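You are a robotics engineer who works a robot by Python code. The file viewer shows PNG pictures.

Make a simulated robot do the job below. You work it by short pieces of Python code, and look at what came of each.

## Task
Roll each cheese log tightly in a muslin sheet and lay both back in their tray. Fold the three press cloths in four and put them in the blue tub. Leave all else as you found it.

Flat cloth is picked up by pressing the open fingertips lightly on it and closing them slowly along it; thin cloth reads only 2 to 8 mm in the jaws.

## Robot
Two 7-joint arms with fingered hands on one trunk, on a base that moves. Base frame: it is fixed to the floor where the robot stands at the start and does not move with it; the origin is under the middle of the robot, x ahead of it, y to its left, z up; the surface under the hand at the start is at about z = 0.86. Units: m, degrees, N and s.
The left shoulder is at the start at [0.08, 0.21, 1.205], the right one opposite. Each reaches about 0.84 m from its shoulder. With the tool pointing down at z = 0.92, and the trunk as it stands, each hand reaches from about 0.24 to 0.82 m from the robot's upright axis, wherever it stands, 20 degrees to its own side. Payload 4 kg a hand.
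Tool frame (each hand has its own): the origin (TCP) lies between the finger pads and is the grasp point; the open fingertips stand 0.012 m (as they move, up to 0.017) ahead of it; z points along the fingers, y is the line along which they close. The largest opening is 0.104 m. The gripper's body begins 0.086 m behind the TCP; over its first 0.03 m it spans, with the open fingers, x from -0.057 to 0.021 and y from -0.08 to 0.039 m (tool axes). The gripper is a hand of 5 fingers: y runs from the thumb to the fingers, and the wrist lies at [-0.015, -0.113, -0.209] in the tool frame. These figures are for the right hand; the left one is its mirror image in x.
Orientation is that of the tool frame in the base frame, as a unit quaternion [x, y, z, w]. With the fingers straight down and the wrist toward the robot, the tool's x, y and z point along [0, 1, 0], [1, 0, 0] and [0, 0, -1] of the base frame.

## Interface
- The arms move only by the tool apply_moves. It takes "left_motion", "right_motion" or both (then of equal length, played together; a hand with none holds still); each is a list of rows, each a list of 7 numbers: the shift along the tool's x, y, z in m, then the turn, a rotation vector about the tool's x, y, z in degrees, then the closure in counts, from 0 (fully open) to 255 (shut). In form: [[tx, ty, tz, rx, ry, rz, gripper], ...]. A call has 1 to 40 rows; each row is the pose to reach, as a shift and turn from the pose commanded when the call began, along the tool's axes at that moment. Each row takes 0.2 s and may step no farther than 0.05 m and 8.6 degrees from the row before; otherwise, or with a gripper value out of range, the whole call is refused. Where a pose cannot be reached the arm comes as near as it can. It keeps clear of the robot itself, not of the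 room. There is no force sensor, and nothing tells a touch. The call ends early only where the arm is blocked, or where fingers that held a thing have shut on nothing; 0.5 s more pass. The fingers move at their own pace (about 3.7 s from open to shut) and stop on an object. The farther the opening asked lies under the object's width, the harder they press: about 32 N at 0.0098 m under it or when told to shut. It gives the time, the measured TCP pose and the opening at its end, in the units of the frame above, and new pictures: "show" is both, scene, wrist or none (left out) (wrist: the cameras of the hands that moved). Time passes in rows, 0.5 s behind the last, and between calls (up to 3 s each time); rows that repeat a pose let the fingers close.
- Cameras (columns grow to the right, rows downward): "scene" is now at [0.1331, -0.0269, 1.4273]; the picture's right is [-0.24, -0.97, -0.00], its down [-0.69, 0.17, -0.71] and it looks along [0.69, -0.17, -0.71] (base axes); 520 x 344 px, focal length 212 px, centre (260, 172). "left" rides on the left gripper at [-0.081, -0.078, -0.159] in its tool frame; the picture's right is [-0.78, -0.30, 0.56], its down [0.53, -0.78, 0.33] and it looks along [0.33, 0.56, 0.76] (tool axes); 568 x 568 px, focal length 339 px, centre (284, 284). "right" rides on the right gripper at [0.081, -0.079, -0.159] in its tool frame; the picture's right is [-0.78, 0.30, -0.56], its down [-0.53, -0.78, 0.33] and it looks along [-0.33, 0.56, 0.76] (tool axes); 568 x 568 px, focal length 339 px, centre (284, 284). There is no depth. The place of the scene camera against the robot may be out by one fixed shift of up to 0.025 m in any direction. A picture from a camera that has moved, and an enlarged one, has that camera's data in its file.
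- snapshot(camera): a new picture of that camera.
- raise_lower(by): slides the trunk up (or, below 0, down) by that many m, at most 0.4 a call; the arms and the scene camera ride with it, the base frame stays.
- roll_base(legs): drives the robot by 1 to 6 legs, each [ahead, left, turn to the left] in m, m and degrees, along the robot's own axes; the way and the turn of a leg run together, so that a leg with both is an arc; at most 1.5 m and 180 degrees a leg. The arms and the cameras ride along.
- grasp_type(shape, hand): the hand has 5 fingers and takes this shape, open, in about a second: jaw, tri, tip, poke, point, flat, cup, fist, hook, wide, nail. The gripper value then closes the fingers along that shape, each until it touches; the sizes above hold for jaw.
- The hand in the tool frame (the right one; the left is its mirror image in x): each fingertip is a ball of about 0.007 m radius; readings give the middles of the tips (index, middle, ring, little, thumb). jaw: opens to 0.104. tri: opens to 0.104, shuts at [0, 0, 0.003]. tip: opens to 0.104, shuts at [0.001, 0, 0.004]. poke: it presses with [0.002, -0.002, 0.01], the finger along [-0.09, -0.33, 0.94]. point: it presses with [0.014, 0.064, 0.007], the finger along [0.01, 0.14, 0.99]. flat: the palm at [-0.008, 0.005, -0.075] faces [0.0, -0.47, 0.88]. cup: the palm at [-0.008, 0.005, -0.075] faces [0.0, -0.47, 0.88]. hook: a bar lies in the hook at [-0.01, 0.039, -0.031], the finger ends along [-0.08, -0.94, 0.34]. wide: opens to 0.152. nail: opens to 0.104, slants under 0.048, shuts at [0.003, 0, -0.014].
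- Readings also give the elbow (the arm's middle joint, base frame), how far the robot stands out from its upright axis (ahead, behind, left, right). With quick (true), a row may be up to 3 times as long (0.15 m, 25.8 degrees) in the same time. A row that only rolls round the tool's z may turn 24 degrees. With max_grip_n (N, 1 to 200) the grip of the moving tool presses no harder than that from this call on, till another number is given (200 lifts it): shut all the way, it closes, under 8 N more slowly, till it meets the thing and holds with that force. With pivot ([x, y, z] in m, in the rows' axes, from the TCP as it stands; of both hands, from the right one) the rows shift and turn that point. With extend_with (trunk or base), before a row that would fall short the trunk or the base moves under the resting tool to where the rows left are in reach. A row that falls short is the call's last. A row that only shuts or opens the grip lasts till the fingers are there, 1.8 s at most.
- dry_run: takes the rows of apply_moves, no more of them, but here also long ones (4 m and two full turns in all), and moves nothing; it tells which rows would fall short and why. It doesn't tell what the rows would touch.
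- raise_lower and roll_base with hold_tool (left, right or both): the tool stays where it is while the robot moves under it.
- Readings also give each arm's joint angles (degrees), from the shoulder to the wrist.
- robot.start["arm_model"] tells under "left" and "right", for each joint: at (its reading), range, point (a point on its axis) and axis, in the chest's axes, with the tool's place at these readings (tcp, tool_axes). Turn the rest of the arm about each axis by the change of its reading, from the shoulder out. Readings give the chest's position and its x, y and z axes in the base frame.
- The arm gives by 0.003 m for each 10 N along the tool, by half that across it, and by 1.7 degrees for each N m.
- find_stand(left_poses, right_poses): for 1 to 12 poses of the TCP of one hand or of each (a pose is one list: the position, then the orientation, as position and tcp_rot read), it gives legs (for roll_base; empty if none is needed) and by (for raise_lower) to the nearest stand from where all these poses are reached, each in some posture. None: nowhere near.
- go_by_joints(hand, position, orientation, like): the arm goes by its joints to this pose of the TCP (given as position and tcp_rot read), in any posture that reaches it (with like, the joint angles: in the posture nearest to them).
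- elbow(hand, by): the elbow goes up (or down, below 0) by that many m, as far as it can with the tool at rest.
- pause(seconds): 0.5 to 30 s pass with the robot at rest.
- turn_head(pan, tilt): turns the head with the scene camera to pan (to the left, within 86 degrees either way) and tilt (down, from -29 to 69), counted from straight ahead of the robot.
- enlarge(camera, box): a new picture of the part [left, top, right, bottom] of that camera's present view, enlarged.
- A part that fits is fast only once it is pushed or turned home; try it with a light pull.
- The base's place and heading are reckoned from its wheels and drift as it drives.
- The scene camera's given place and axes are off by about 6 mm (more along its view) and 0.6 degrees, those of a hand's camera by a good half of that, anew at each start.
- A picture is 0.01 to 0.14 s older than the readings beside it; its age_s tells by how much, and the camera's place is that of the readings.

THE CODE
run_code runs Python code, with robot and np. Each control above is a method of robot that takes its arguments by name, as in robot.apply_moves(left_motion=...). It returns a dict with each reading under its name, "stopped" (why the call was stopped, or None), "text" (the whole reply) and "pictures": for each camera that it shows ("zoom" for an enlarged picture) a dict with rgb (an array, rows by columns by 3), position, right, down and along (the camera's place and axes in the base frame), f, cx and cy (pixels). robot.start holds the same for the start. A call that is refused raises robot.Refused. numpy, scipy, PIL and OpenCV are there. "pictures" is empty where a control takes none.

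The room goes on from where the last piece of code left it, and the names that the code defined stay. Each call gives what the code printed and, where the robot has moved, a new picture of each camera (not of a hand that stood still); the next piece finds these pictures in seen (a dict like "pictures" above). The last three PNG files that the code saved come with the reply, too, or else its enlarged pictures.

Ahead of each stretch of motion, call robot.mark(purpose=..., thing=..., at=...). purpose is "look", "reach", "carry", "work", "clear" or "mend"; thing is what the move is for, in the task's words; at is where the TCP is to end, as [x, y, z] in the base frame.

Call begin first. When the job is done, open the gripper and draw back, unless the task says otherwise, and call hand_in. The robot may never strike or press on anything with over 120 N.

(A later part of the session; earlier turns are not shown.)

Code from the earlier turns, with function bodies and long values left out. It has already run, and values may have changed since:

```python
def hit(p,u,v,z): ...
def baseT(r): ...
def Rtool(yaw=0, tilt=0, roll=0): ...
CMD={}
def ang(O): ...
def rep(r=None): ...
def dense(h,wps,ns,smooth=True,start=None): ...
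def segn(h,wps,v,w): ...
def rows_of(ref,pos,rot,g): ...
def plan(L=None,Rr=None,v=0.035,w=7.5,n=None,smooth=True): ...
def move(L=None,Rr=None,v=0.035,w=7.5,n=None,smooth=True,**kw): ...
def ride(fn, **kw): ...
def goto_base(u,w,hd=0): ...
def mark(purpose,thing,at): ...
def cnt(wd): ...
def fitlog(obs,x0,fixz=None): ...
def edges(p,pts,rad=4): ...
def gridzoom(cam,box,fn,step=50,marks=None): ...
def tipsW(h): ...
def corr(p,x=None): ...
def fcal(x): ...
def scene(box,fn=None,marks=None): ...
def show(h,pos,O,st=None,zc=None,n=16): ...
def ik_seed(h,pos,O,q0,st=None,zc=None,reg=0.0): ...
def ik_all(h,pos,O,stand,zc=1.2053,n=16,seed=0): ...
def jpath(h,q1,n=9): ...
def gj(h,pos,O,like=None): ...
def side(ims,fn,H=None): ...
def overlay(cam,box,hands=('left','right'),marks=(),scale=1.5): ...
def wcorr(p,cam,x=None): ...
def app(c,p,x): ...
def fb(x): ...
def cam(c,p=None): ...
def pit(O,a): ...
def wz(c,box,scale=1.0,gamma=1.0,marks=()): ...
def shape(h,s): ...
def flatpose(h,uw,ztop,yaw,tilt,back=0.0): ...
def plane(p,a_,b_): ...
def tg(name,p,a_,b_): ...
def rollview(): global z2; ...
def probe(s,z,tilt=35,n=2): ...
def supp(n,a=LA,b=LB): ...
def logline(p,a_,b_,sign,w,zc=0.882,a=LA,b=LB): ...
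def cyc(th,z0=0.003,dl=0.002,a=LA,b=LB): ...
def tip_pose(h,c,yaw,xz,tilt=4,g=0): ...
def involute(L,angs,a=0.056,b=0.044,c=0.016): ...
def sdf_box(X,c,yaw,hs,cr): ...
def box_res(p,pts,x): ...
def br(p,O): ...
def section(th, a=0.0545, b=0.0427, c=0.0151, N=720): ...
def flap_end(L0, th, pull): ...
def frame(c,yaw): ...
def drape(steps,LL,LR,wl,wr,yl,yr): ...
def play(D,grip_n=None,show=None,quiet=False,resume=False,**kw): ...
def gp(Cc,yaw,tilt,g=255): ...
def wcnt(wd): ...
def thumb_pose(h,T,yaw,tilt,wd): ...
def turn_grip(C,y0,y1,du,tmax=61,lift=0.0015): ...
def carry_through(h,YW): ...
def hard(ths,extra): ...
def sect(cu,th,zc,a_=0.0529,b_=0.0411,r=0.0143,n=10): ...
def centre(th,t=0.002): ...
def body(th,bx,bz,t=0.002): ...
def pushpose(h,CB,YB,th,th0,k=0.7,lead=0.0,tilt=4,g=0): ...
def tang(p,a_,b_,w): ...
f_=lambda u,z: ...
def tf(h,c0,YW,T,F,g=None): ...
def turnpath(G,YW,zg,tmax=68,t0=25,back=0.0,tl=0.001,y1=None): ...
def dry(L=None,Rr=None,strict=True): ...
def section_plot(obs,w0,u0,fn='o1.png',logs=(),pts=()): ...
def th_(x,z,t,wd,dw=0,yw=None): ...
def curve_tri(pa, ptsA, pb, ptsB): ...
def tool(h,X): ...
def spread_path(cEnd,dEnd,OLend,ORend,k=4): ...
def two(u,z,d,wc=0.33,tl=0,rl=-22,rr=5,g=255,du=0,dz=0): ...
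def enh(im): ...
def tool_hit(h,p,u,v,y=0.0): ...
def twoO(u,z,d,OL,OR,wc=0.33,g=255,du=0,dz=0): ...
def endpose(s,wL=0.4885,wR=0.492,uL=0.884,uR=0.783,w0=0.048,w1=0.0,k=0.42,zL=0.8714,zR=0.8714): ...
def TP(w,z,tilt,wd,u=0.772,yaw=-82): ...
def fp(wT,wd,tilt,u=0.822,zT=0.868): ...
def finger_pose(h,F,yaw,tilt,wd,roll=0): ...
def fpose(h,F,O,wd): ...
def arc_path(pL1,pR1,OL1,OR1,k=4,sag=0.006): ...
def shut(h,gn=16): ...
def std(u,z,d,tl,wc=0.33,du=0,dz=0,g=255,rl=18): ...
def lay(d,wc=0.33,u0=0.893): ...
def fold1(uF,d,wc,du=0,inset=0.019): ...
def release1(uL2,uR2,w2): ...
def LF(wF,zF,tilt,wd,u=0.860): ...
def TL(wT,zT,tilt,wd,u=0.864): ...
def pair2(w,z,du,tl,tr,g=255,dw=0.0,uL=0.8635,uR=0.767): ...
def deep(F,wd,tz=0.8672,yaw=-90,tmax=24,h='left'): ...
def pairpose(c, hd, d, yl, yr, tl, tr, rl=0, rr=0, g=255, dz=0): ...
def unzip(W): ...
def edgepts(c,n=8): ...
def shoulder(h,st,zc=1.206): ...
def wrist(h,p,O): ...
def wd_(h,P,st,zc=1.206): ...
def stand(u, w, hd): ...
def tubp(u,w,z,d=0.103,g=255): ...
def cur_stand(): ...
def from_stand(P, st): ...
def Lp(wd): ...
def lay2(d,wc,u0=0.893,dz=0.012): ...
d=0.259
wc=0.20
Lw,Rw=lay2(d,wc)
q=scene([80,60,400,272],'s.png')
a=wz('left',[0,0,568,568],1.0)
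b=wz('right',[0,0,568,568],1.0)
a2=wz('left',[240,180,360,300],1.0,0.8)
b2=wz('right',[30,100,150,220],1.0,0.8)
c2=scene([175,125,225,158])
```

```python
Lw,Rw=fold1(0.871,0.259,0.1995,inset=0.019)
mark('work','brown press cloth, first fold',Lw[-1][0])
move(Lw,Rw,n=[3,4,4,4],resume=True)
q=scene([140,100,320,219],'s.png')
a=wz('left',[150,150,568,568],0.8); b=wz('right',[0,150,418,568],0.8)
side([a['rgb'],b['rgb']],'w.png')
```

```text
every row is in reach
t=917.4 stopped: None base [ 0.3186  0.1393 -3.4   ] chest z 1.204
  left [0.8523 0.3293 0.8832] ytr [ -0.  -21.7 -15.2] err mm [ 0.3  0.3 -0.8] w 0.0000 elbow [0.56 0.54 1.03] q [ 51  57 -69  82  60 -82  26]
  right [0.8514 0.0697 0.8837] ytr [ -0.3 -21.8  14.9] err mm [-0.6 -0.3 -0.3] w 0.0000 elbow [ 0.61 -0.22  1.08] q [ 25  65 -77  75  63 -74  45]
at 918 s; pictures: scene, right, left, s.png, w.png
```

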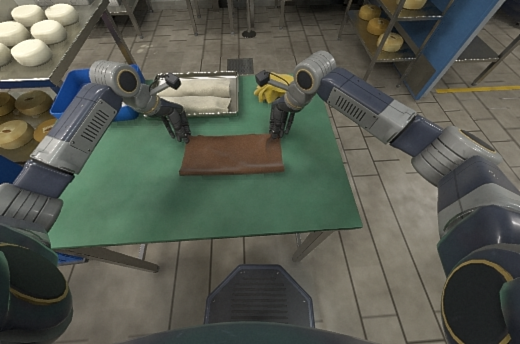

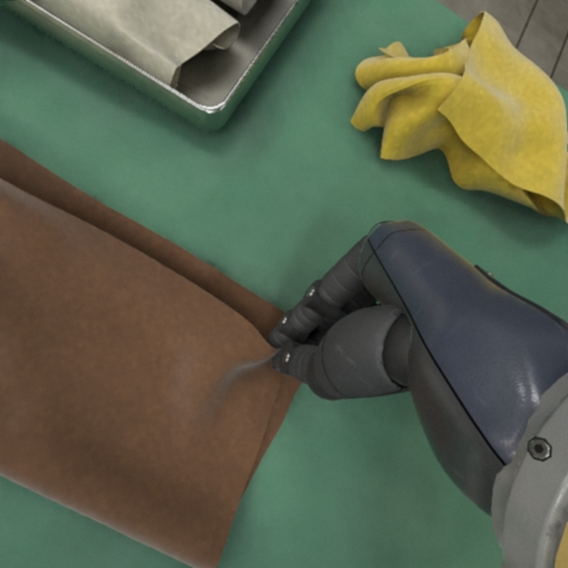

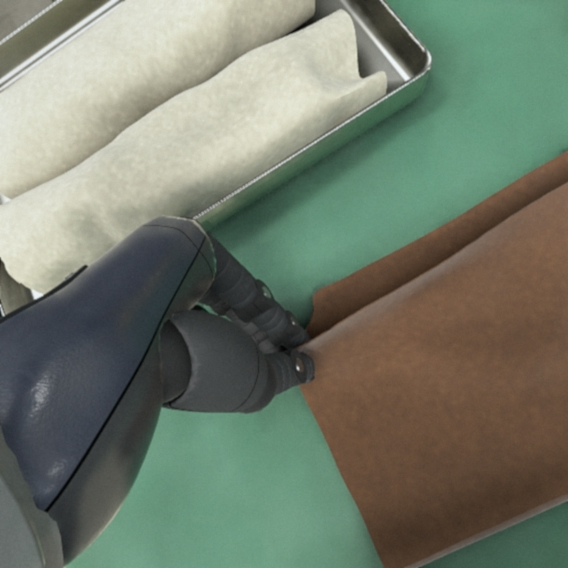

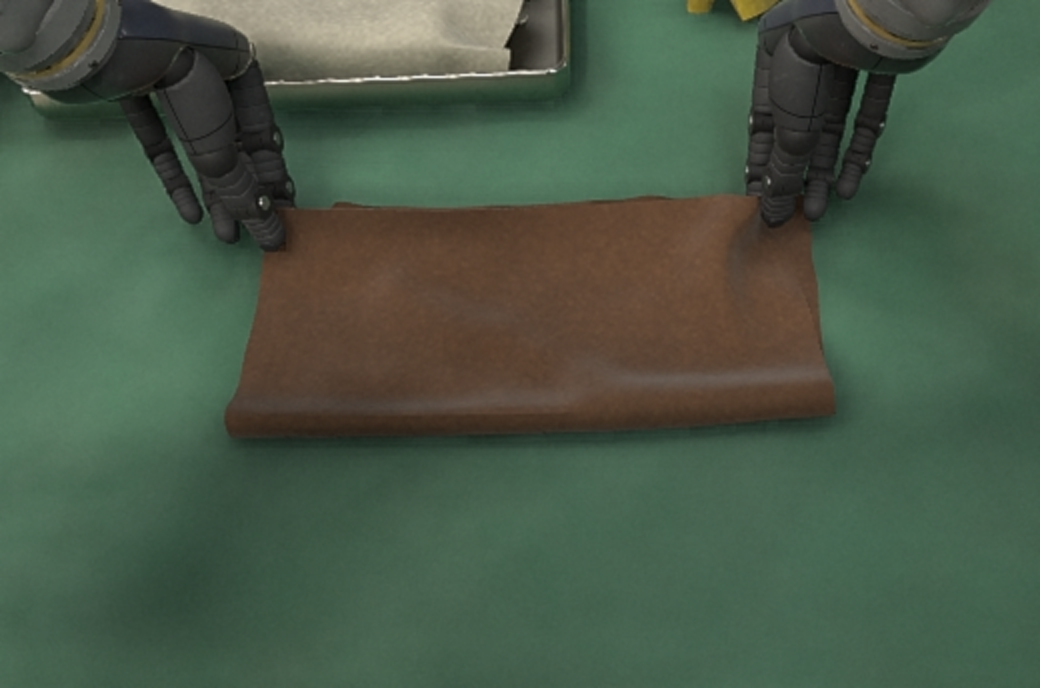

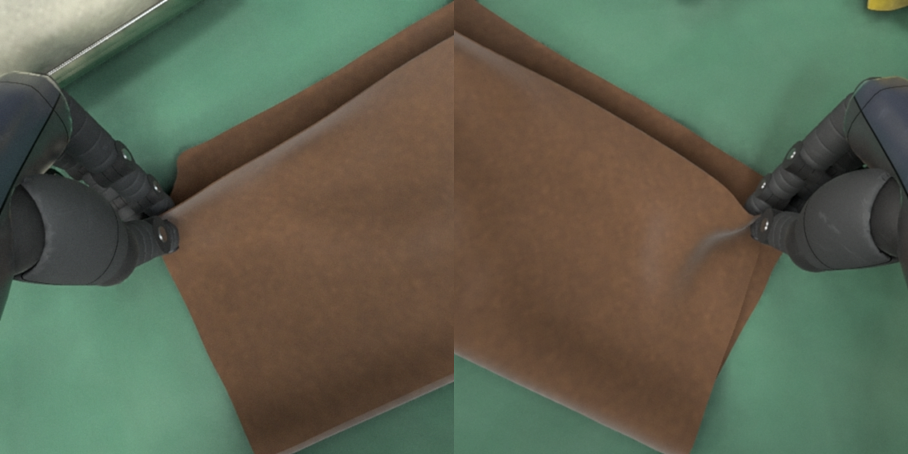

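```python
def release2():
    pL,OL=CMD['left']; pR,OR=CMD['right']; g1=wcnt(0.024)
    Lw=[(pL+[0.001,0.001,-0.001],OL,g1),(pL+[0.013,0.002,0.024],Rtool(-5,-18,-12),g1)]
    Rw=[(pR+[0.001,-0.001,-0.001],OR,g1),(pR+[0.013,-0.004,0.024],Rtool(5,-18,12),g1)]
    return Lw,Rw
Lw,Rw=release2(); dry(Lw,Rw)
mark('clear','brown press cloth',Lw[-1][0])
move(Lw,Rw,n=[6,3])
q=scene([140,100,320,219],'s.png')
a=wz('left',[150,150,568,568],0.8); b=wz('right',[0,150,418,568],0.8)
side([a['rgb'],b['rgb']],'w.png')
```

```text
every row is in reach
t=921.5 stopped: None base [ 0.3186  0.1393 -3.4   ] chest z 1.205
  left [0.8647 0.3307 0.9075] ytr [ -5.1 -18.  -12.1] err mm [-0.3 -0.3 -0.5] w 0.0240 elbow [0.57 0.54 1.05] q [ 49  61 -69  82  61 -82  24]
  right [0.8644 0.0657 0.9082] ytr [  4.9 -18.1  11.7] err mm [-0.6 -0.3  0.2] w 0.0231 elbow [ 0.62 -0.22  1.09] q [ 24  69 -76  75  62 -75  41]
at 922 s; pictures: scene, right, left, s.png, w.png
```

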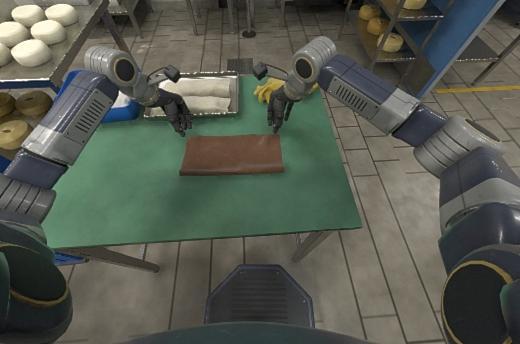

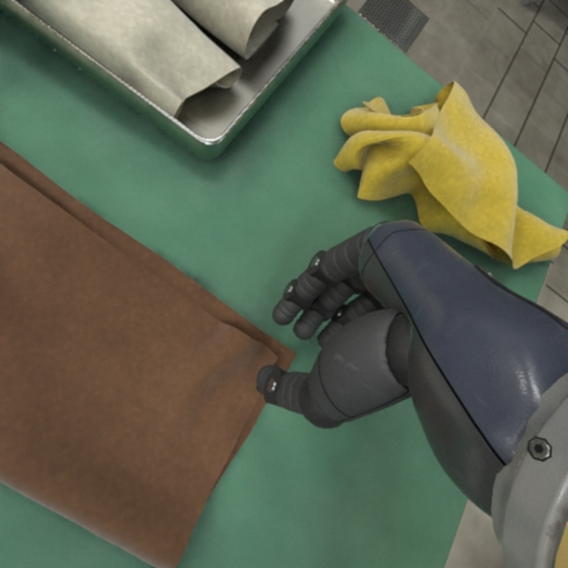

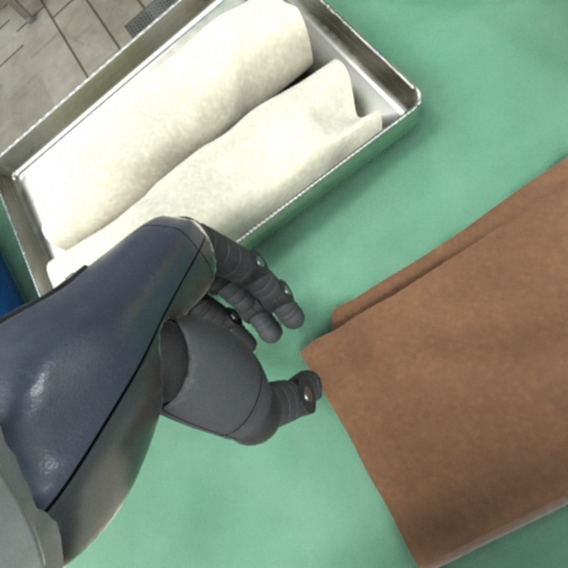

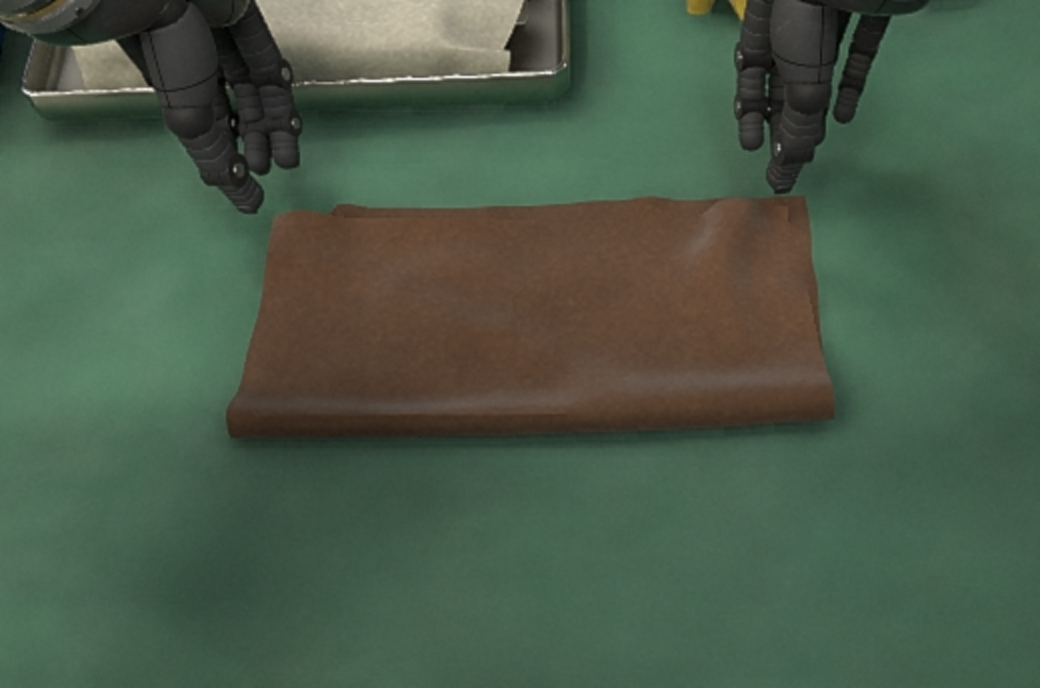

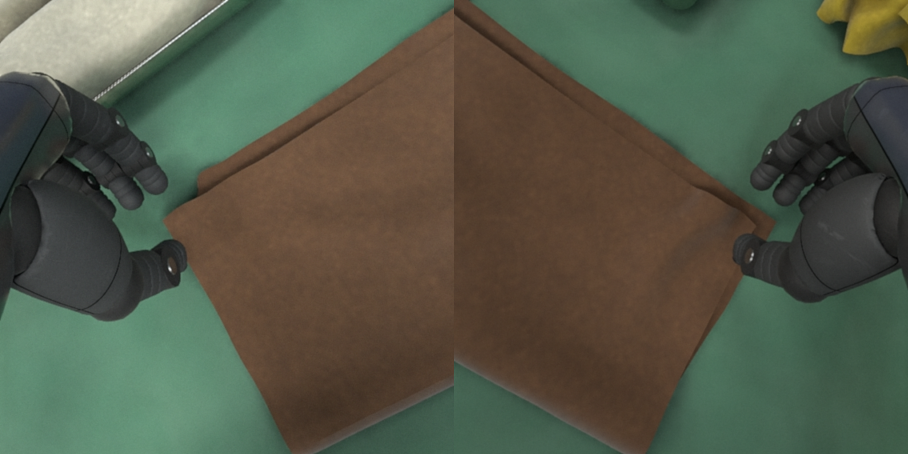

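```python
for px,z in [((273,214),0.868),((338,204),0.868),((420,207),0.863),((540,206),0.863),((804,197),0.863),((834,416),0.868),((229,436),0.868),((530,433),0.868),((258,310),0.865),((818,300),0.863)]:
    print(px,np.round(hit(q,*px,z),4))
mk=[[0.871,0.19,0.863],[0.861,0.19,0.865],[0.851,0.19,0.865],[0.871,0.22,0.863],[0.871,0.16,0.863]]
a=wz('left',[400,150,568,318],1.0,0.8,marks=mk); b=wz('right',[0,140,168,308],1.0,0.8,marks=mk)
side([a['rgb'],b['rgb']],'w.png',700)
```

```text
(273, 214) [0.8691 0.3361 0.868 ]
(338, 204) [0.8742 0.3014 0.868 ]
(420, 207) [0.8738 0.2577 0.863 ]
(540, 206) [0.8708 0.1917 0.863 ]
(804, 197) [0.8691 0.0455 0.863 ]
(834, 416) [0.726  0.0457 0.868 ]
(229, 436) [0.7313 0.3419 0.868 ]
(530, 433) [0.7248 0.1953 0.868 ]
(258, 310) [0.8079 0.3378 0.865 ]
(818, 300) [0.7993 0.0453 0.863 ]
at 922 s; pictures: w.png
```

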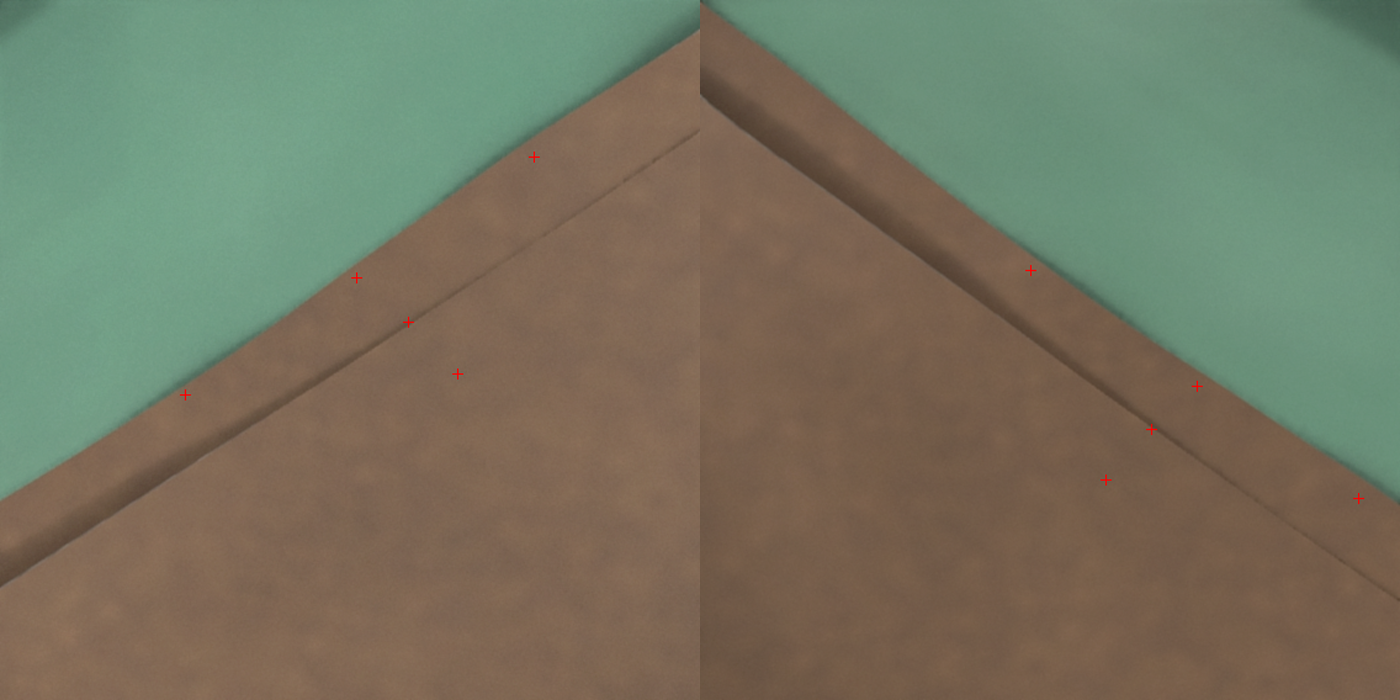

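```python
def midpose(s,wm,uL,uR,w0=0.048,z=0.8712,dz=0):
    wd=w0*(1-s)
    g=255 if s>=1 else wcnt(wd+0.001)
    return (np.array([uL,wm,z+dz]),Rtool(-92,1.8+0.8*s,2),g),(np.array([uR,wm,z+dz]),Rtool(88,-0.5-0.5*s,-4),g)
wm,uL,uR=0.192,0.8645,0.7425
g2=wcnt(0.049)
e1=midpose(0,wm,uL,uR,dz=0.018); e0=midpose(0,wm,uL,uR)
Lw=[(np.array([0.864,0.295,0.935]),Rtool(-42,-8,-5),g2),(np.array([uL,0.215,0.918]),Rtool(-84,0,1),g2),e1[0],e0[0]]
Rw=[(np.array([0.80,0.10,0.938]),Rtool(44,-8,3),g2),(np.array([0.748,0.172,0.918]),Rtool(81,-1,-3),g2),e1[1],e0[1]]
dry(Lw,Rw)
mark('reach','brown press cloth, middle of the strip',e0[0][0])
move(Lw,Rw,n=[6,6,3,3],grip_n=8)
for h in CMD: print(h,np.round(tipsW(h),4).tolist())
q=scene([140,100,320,219],'s.png')
a=wz('left',[200,240,440,480],0.7,0.8); b=wz('right',[128,240,368,480],0.7,0.8)
side([a['rgb'],b['rgb']],'w.png')
```

```text
every row is in reach
t=925.5 stopped: None base [ 0.3186  0.1393 -3.4   ] chest z 1.206
  left [0.8641 0.1919 0.873 ] ytr [-91.8   2.    2.3] err mm [-0.4 -0.1  1.8] w 0.0471 elbow [0.62 0.48 1.04] q [ 31  58 -67  66  86 -75 -66]
  right [0.7422 0.1917 0.873 ] ytr [87.9 -0.2 -4.4] err mm [-0.3 -0.3  1.8] w 0.0474 elbow [ 0.62 -0.2   1.06] q [ 20  61 -86  88  74 -58 -29]
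left [[0.8573, 0.1607, 0.8708], [0.8746, 0.1601, 0.8707], [0.8908, 0.1596, 0.8747], [0.9059, 0.158, 0.8886], [0.8669, 0.2238, 0.8688]]
right [[0.7375, 0.2223, 0.8689], [0.7553, 0.2216, 0.8693], [0.7713, 0.2216, 0.8757], [0.7846, 0.2249, 0.8886], [0.7413, 0.1594, 0.8705]]
at 926 s; pictures: scene, right, left, s.png, w.png
```

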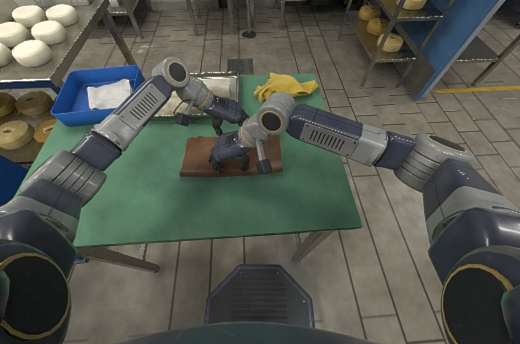

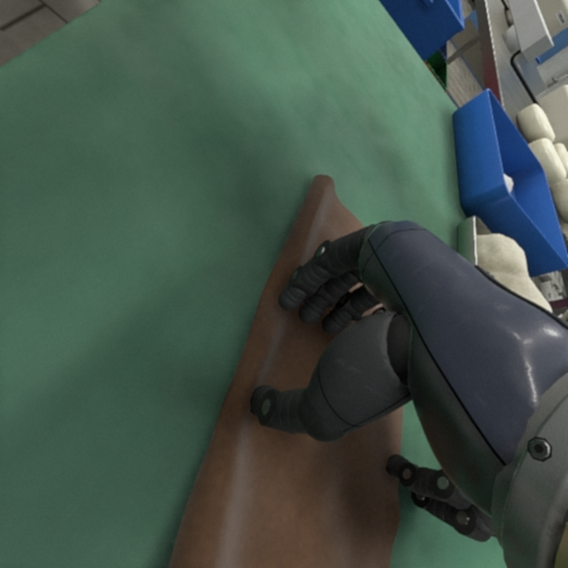

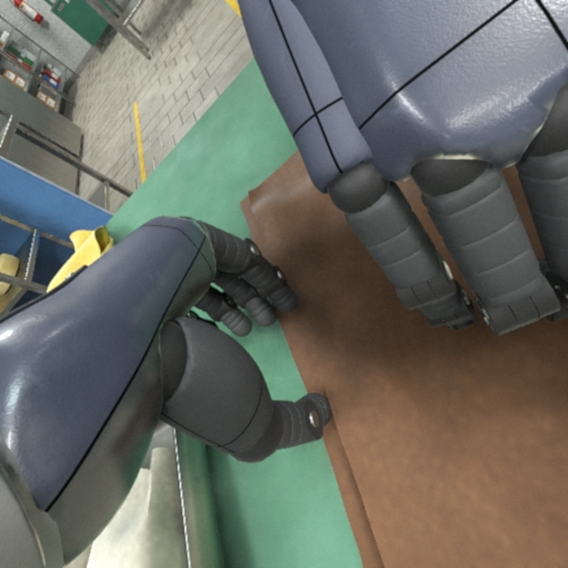

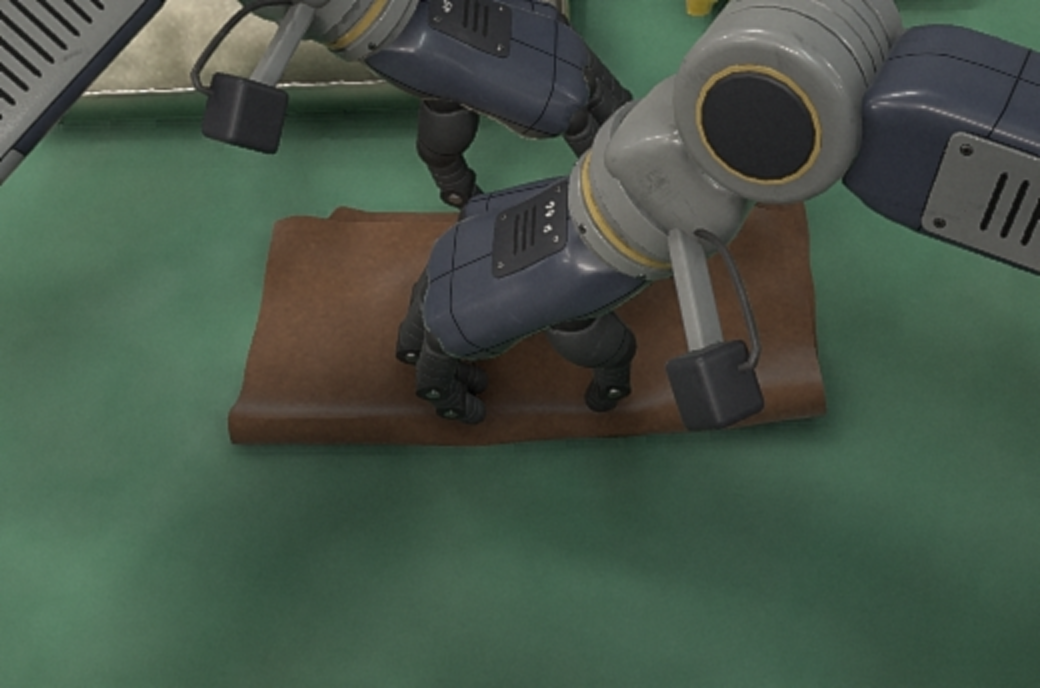

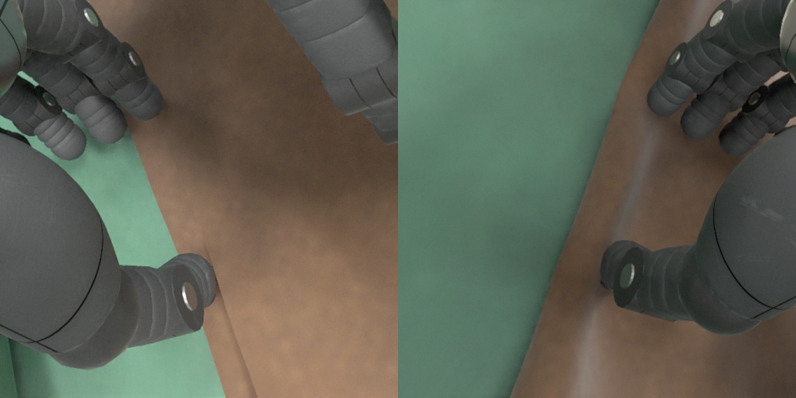

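```python
def midpose(s,wm,uL,uR,w0=0.048,z=0.8712,dz=0):
    wd=w0*(1-s)
    g=255 if s>=1 else wcnt(wd+0.001)
    return (np.array([uL,wm,z+dz]),Rtool(-92,0.7+0.8*s,2),g),(np.array([uR,wm,z+dz]),Rtool(88,0.8+0.5*s,-4),g)
W=[midpose(s,wm,uL,uR) for s in (0.0,0.25,0.5)]
Lw,Rw=unzip(W)
mark('reach','brown press cloth, pinch its middle',Lw[-1][0])
move(Lw,Rw,n=[1,3,3],grip_n=8)
for h in CMD: print(h,np.round(tipsW(h),4).tolist())
q=scene([140,100,320,219],'s.png')
a=wz('left',[200,240,440,480],0.7,0.8); b=wz('right',[128,240,368,480],0.7,0.8)
side([a['rgb'],b['rgb']],'w.png')
```

```text
t=927.8 stopped: None base [ 0.3186  0.1393 -3.4   ] chest z 1.206
  left [0.8642 0.1912 0.8719] ytr [-92.    1.4   2.2] err mm [-0.3 -0.8  0.7] w 0.0213 elbow [0.62 0.47 1.04] q [ 30  58 -67  66  85 -75 -65]
  right [0.7419 0.1918 0.8716] ytr [87.8  1.1 -4.2] err mm [-0.6 -0.2  0.4] w 0.0231 elbow [ 0.61 -0.2   1.05] q [ 21  60 -86  89  74 -57 -31]
left [[0.8569, 0.1768, 0.8689], [0.8747, 0.1735, 0.8705], [0.8907, 0.176, 0.8728], [0.9038, 0.1743, 0.8862], [0.8636, 0.2034, 0.8708]]
right [[0.7362, 0.2076, 0.8681], [0.7538, 0.2079, 0.8699], [0.7707, 0.2049, 0.8734], [0.7837, 0.2061, 0.8867], [0.7416, 0.1803, 0.8706]]
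at 928 s; pictures: scene, right, left, s.png, w.png
```

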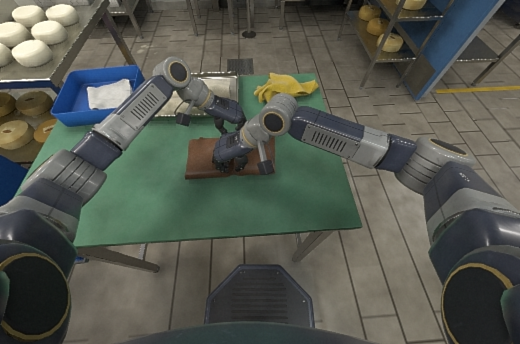

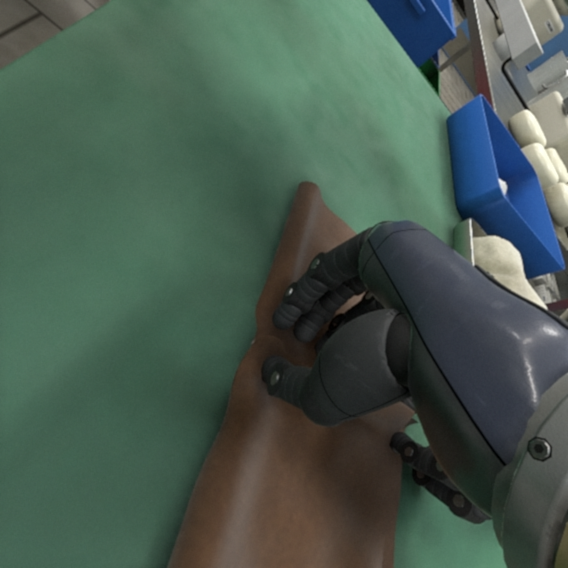

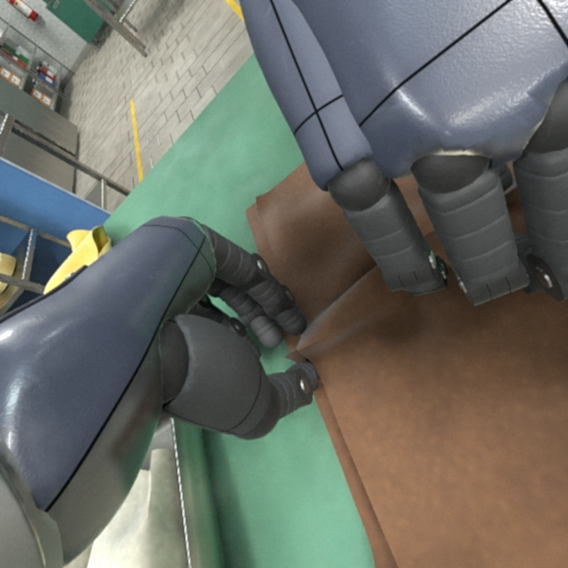

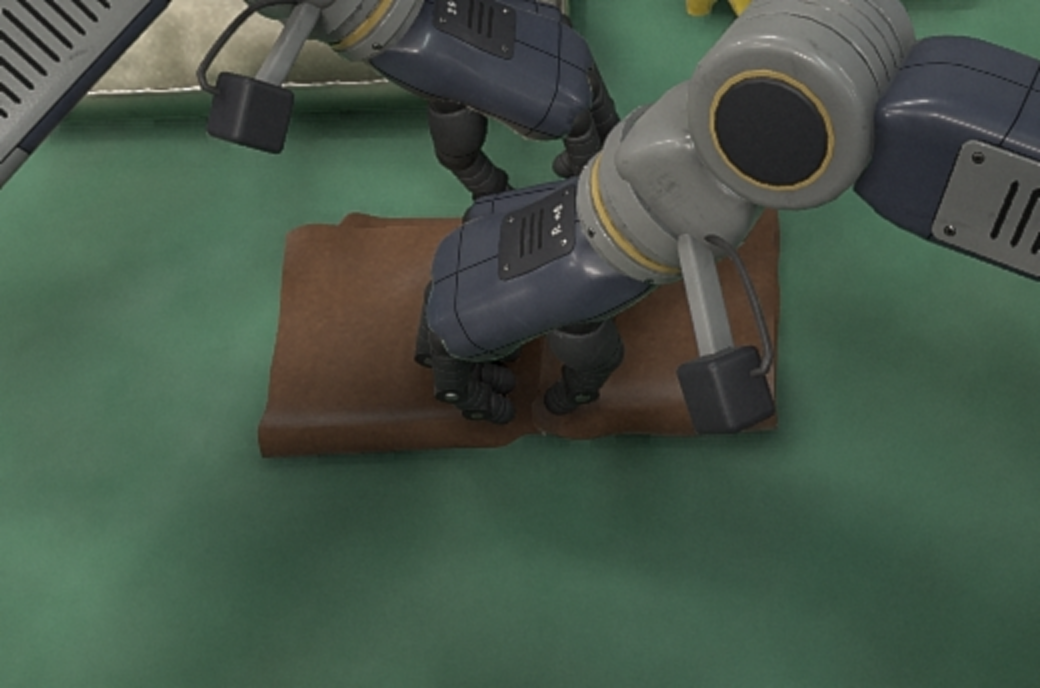

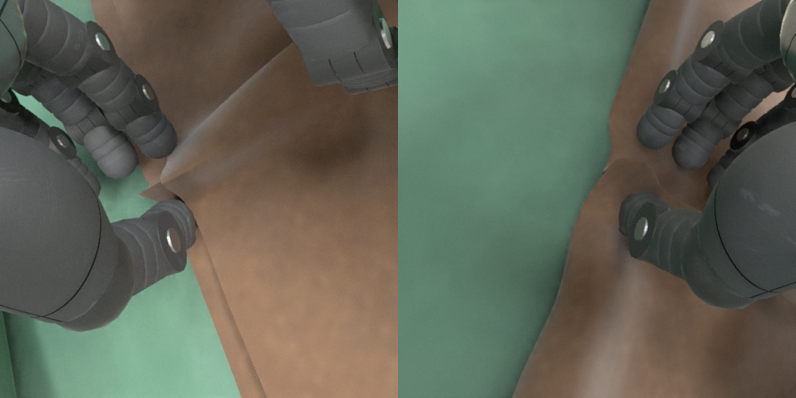

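```python
W=[midpose(s,wm,uL,uR) for s in (0.75,1.0)]
Lw,Rw=unzip(W)
move(Lw,Rw,n=[3,2],grip_n=8,quiet=True)
move([Lw[-1]],[Rw[-1]],n=[1],grip_n=15)
for h in CMD: print(h,np.round(tipsW(h),4).tolist())
q=scene([140,100,320,219],'s.png')
a=wz('left',[240,280,380,420],0.7,0.8); b=wz('right',[200,280,340,420],0.7,0.8)
side([a['rgb'],b['rgb']],'w.png',600)
```

```text
t=930.6 stopped: None base [ 0.3186  0.1393 -3.4   ] chest z 1.206
  left [0.8637 0.1916 0.8722] ytr [-92.    1.4   2.1] err mm [-0.8 -0.4  1. ] w 0.0088 elbow [0.62 0.47 1.04] q [ 30  58 -67  66  86 -75 -65]
  right [0.742  0.1913 0.872 ] ytr [87.8  1.  -4.2] err mm [-0.5 -0.7  0.8] w 0.0099 elbow [ 0.61 -0.2   1.05] q [ 21  60 -86  89  74 -57 -30]
left [[0.858, 0.1828, 0.869], [0.8753, 0.184, 0.8713], [0.8901, 0.184, 0.8727], [0.905, 0.1817, 0.8866], [0.8636, 0.1937, 0.8731]]
right [[0.7365, 0.2007, 0.8682], [0.7525, 0.2019, 0.8698], [0.7701, 0.1988, 0.8737], [0.7833, 0.1982, 0.8876], [0.7418, 0.1863, 0.8705]]
at 931 s; pictures: scene, right, left, s.png, w.png
```

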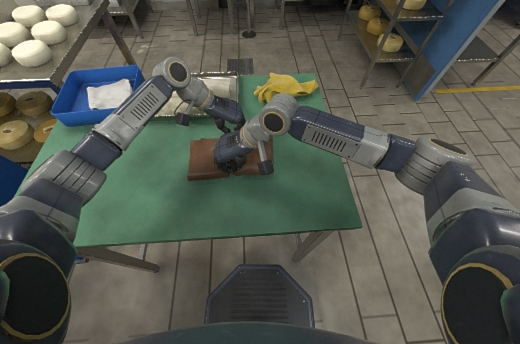

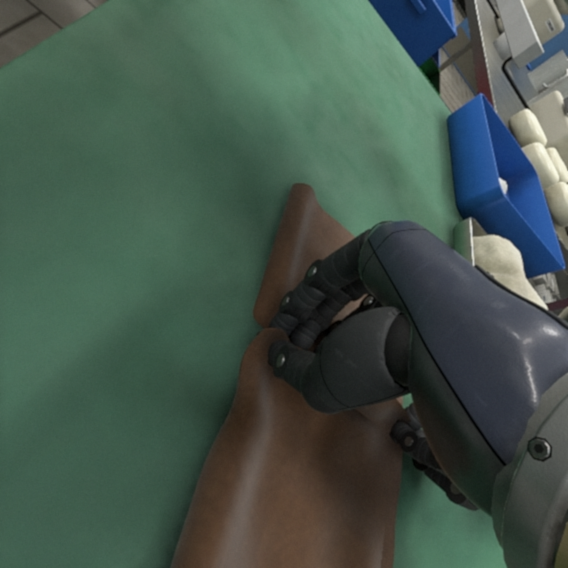

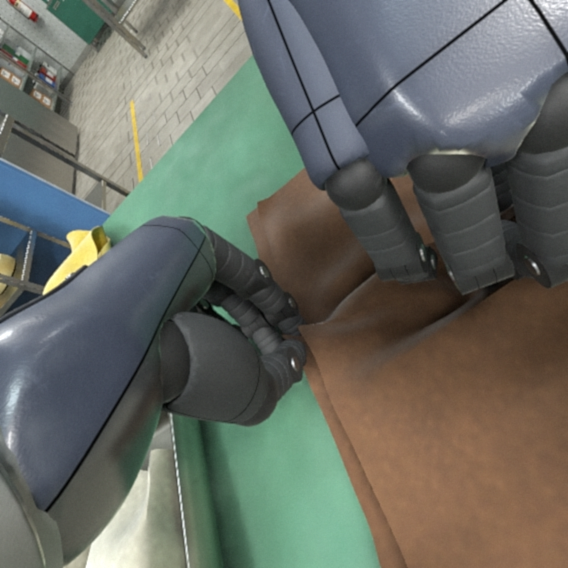

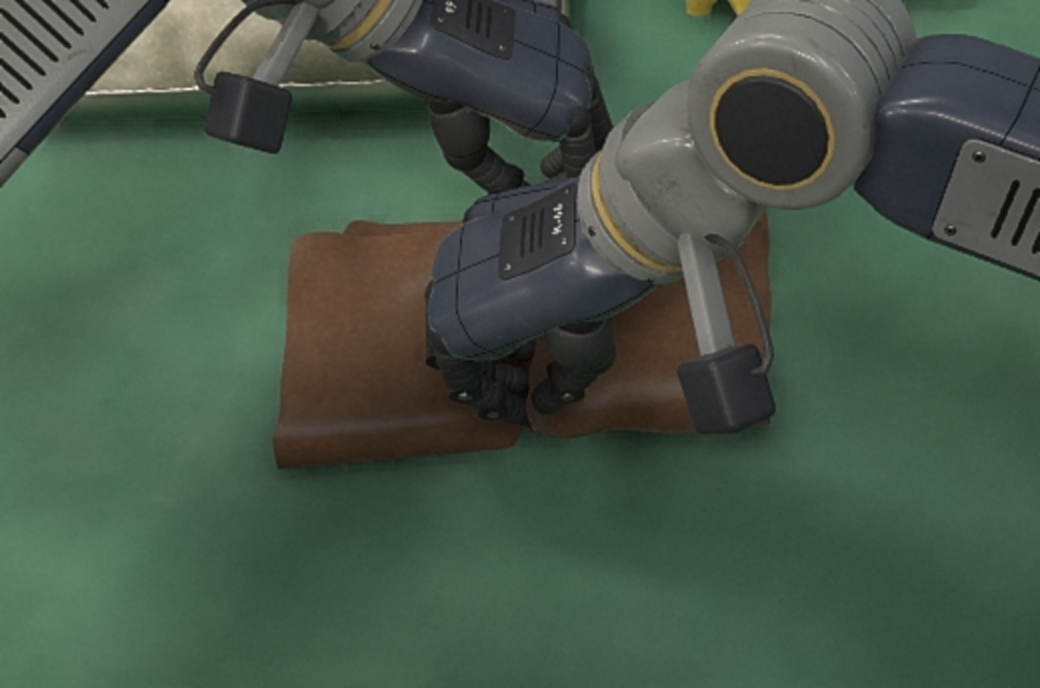

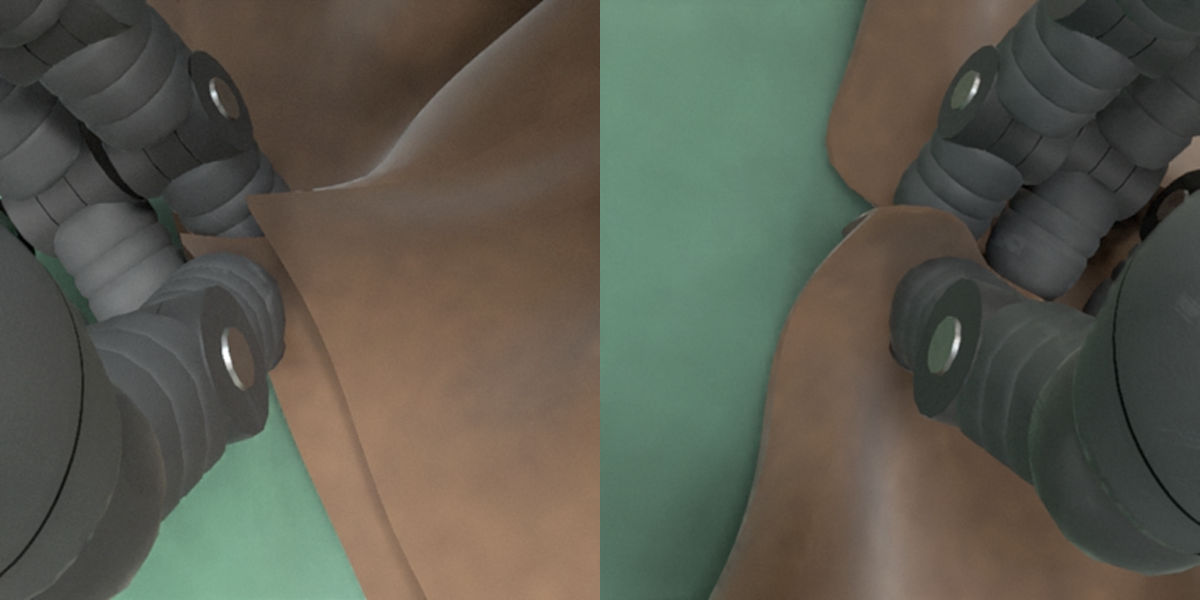

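```python
for px,z in [((291,238),0.868),((277,466),0.868),((767,216),0.865),((772,420),0.868)]:
    print(px,np.round(hit(q,*px,z),4))
def liftp(z,du=0,dw=0): return (np.array([uL+du,wm+dw,z]),Rtool(-92,1.5,2),255),(np.array([uR+du,wm+dw,z]),Rtool(88,1.3,-4),255)
W=[liftp(0.89),liftp(0.95),liftp(1.03)]
Lw,Rw=unzip(W); dry(Lw,Rw)
mark('work','brown press cloth, second fold',Lw[-1][0])
move(Lw,Rw,n=[3,4,5],resume=True)
q=scene([140,60,320,219],'s.png')
```

```text
(291, 238) [0.8524 0.3249 0.868 ]
(277, 466) [0.7134 0.317  0.868 ]
(767, 216) [0.8556 0.0672 0.865 ]
(772, 420) [0.7255 0.0762 0.868 ]
every row is in reach
t=933.5 stopped: None base [ 0.3186  0.1393 -3.4   ] chest z 1.205
  left [0.8638 0.1919 1.0301] ytr [-92.    1.4   2.1] err mm [-0.7 -0.1  0.1] w 0.0024 elbow [0.66 0.49 1.12] q [ 29  75 -60  71  94 -87 -52]
  right [0.7414 0.1918 1.0291] ytr [87.8  1.  -4.1] err mm [-1.1 -0.2 -0.9] w 0.0060 elbow [ 0.65 -0.2   1.14] q [ 18  78 -72  94  87 -72 -20]
at 934 s; pictures: scene, right, left, s.png
```

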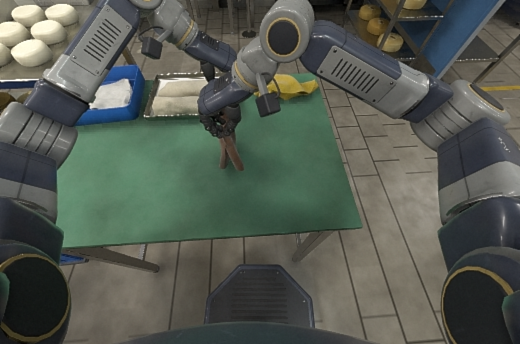

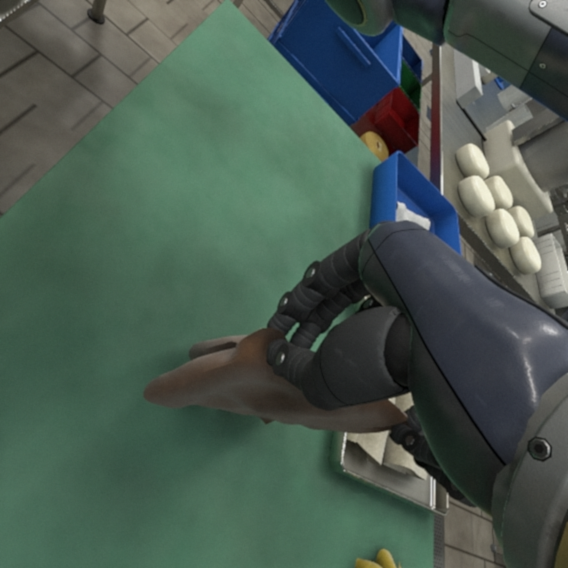

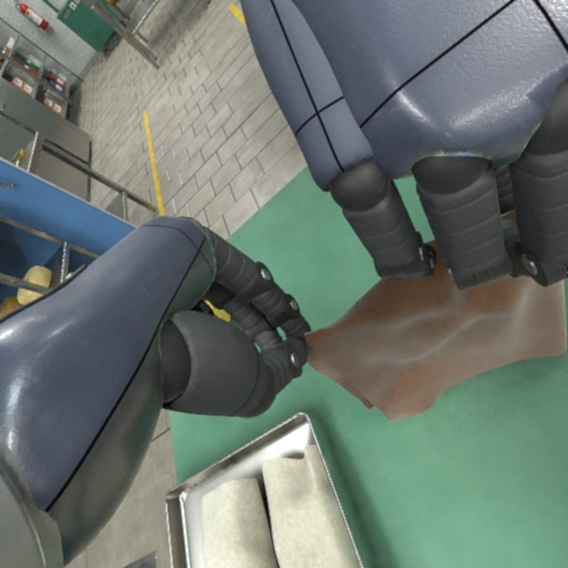

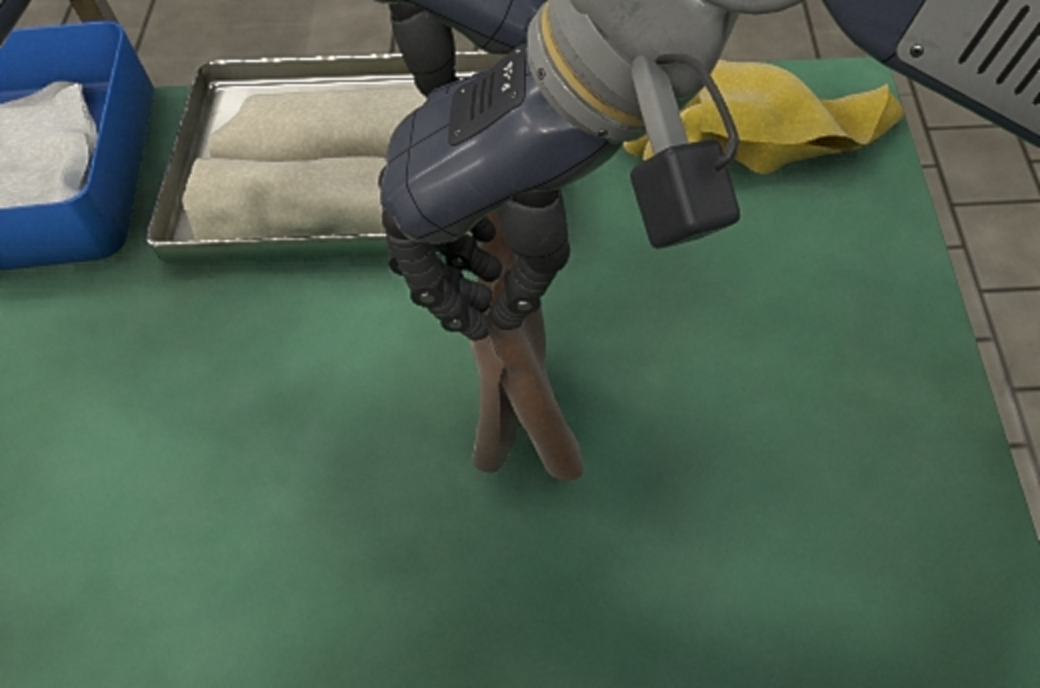

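```python
a=wz('left',[280,200,568,488],1.0,0.8); b=wz('right',[130,260,430,480],1.0,0.8)
side([a['rgb'],b['rgb']],'w.png',700)
print(a['rgb'].shape,b['rgb'].shape)
```

```text
(568, 568, 3) (568, 568, 3)
at 936 s; pictures: w.png
```

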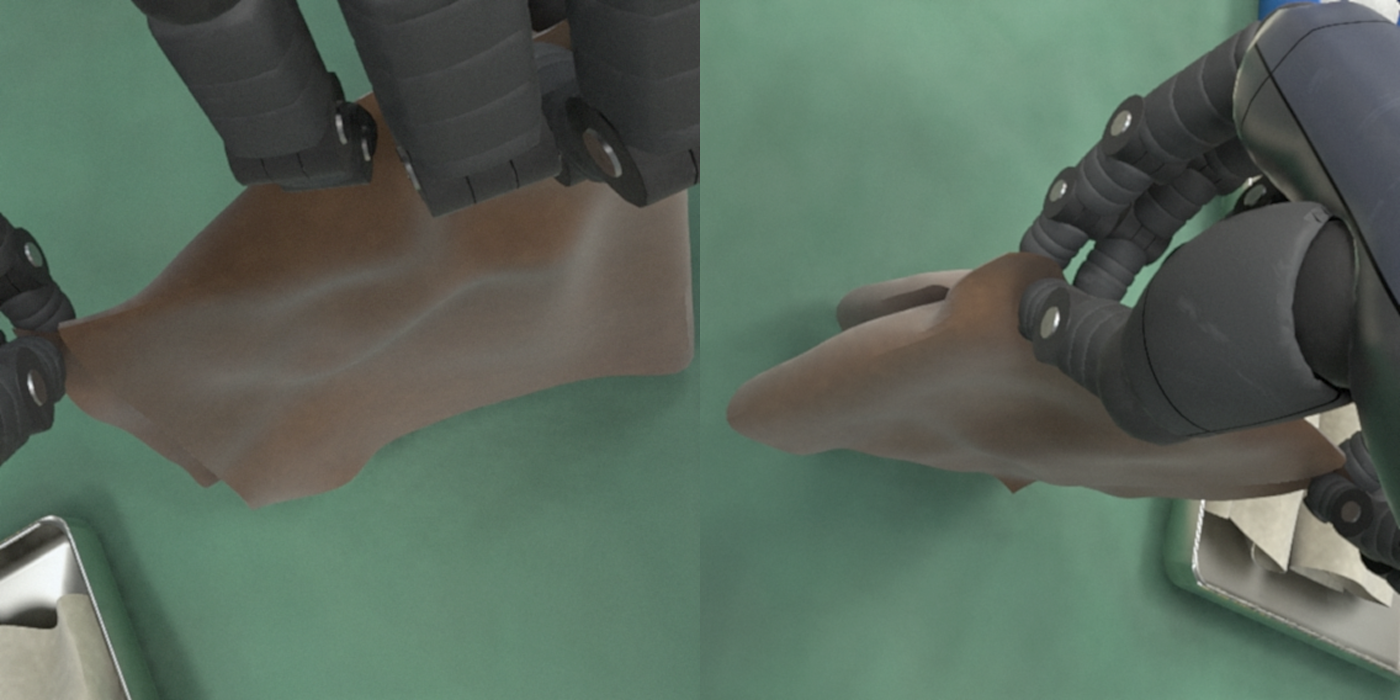

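```python
path=[(1.058,0.49,1.085),(1.058,0.502,1.066),(1.058,0.508,1.043),(1.056,0.555,1.013),(1.054,0.605,0.968),(1.052,0.652,0.927),(1.050,0.688,0.903)]
def tp2(p,hd,yl,yr,tl,tr,rl,rr,d=0.1225,g=255): return pairpose(list(p),hd,d,yl,yr,tl,tr,rl,rr,g=g)
def test(st,args,path=path):
    W=[tp2(p,*args) for p in path]
    Lw=[from_stand(a,st) for a,b in W]; Rw=[from_stand(b,st) for a,b in W]
    print(st,args,end=' -> '); 
    r=dry(Lw,Rw,strict=False)
for st in [(0.432,0.425,3),(0.432,0.47,3),(0.432,0.47,8)]:
    for args in [(-85,-87,93,5,5,10,-4),(-85,-80,87,15,7,15,-8),(-85,-70,77,20,7,20,-8)]:
        test(st,args)
```

```text
(0.432, 0.425, 3) (-85, -87, 93, 5, 5, 10, -4) -> left hand would fall short: row 6, 7 (row 6: joint 4 at its end (1 is at the shoulder); short by 0.052 m and 0.0 degrees; no clear posture reaches the last pose from here; it does with the base 0.1 m ahead and 0.0 to the left; it does with the tool turned by [-2.0, -29.0, 6.0] degrees about the base axes; with extend_with the robot looks for a place from which the rows are in reach)
(0.432, 0.425, 3) (-85, -80, 87, 15, 7, 15, -8) -> left hand would fall short: row 7 (row 7: joint 4 at its end (1 is at the shoulder); short by 0.019 m and 0.0 degrees; the last pose is in reach with the trunk moved by -0.05 m; with extend_with the robot looks for a place from which the rows are in reach)
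(0.432, 0.425, 3) (-85, -70, 77, 20, 7, 20, -8) -> every row is in reach
(0.432, 0.47, 3) (-85, -87, 93, 5, 5, 10, -4) -> left hand would fall short: row 7 (row 7: joint 4 at its end (1 is at the shoulder); short by 0.044 m and 0.0 degrees; no clear posture reaches the last pose from here; it does with the base 0.1 m ahead and 0.0 to the left; it does with the tool turned by [-2.0, -29.0, 6.0] degrees about the base axes; with extend_with the robot looks for a place from which the rows are in reach)
(0.432, 0.47, 3) (-85, -80, 87, 15, 7, 15, -8) -> every row is in reach
(0.432, 0.47, 3) (-85, -70, 77, 20, 7, 20, -8) -> every row is in reach
(0.432, 0.47, 8) (-85, -87, 93, 5, 5, 10, -4) -> left hand would fall short: row 1, 2, 3, 4, 5, 6, 7 (row 1: joint 4 at its end (1 is at the shoulder); short by 0.028 m and 1.0 degrees; no clear posture reaches the last pose from here; it does with the base 0.1 m ahead and 0.0 to the left; it does with the tool turned by [-5.0, -29.0, 6.0] degrees about the base axes; with extend_with the robot looks for a place from which the rows are in reach)
(0.432, 0.47, 8) (-85, -80, 87, 15, 7, 15, -8) -> left hand would fall short: row 7 (row 7: joint 4 at its end (1 is at the shoulder); short by 0.033 m and 0.0 degrees; the last pose is in reach with the trunk moved by -0.1 m; with extend_with the robot looks for a place from which the rows are in reach)
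(0.432, 0.47, 8) (-85, -70, 77, 20, 7, 20, -8) -> every row is in reach
at 936 s; pictures: scene
```

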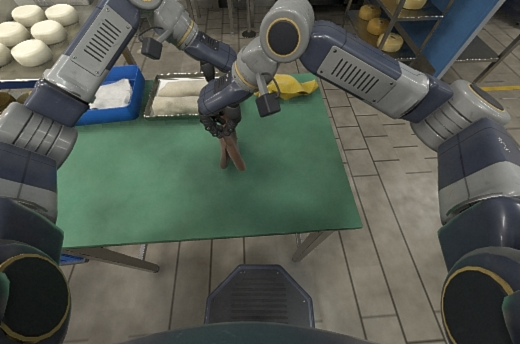

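```python
path=[(1.055,0.49,1.085),(1.055,0.502,1.066),(1.055,0.508,1.043),(1.053,0.555,1.013),(1.051,0.605,0.968),(1.049,0.652,0.927),(1.047,0.688,0.903)]
st=(0.432,0.425,3)
for args in [(-85,-80,93,20,7,20,-6),(-85,-87,93,20,7,20,-6),(-85,-83,90,20,7,15,-6),(-85,-85,92,10,7,20,-4),(-85,-78,90,10,7,18,-4)]:
    test(st,args,path)
```

```text
(0.432, 0.425, 3) (-85, -80, 93, 20, 7, 20, -6) -> every row is in reach
(0.432, 0.425, 3) (-85, -87, 93, 20, 7, 20, -6) -> left hand would fall short: row 6, 7 (row 6: joint 4 at its end (1 is at the shoulder); short by 0.021 m and 0.0 degrees; no clear posture reaches the last pose from here; it does with the base 0.1 m ahead and 0.0 to the left; it does with the tool turned by [-3.0, -26.0, 14.0] degrees about the base axes; with extend_with the robot looks for a place from which the rows are in reach)
(0.432, 0.425, 3) (-85, -83, 90, 20, 7, 15, -6) -> left hand would fall short: row 6, 7 (row 6: joint 4 at its end (1 is at the shoulder); short by 0.021 m and 0.0 degrees; no clear posture reaches the last pose from here; it does with the base 0.1 m ahead and 0.0 to the left; it does with the tool turned by [-1.0, -27.0, 13.0] degrees about the base axes; with extend_with the robot looks for a place from which the rows are in reach)
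(0.432, 0.425, 3) (-85, -85, 92, 10, 7, 20, -4) -> every row is in reach
(0.432, 0.425, 3) (-85, -78, 90, 10, 7, 18, -4) -> every row is in reach
at 936 s; pictures: scene
```

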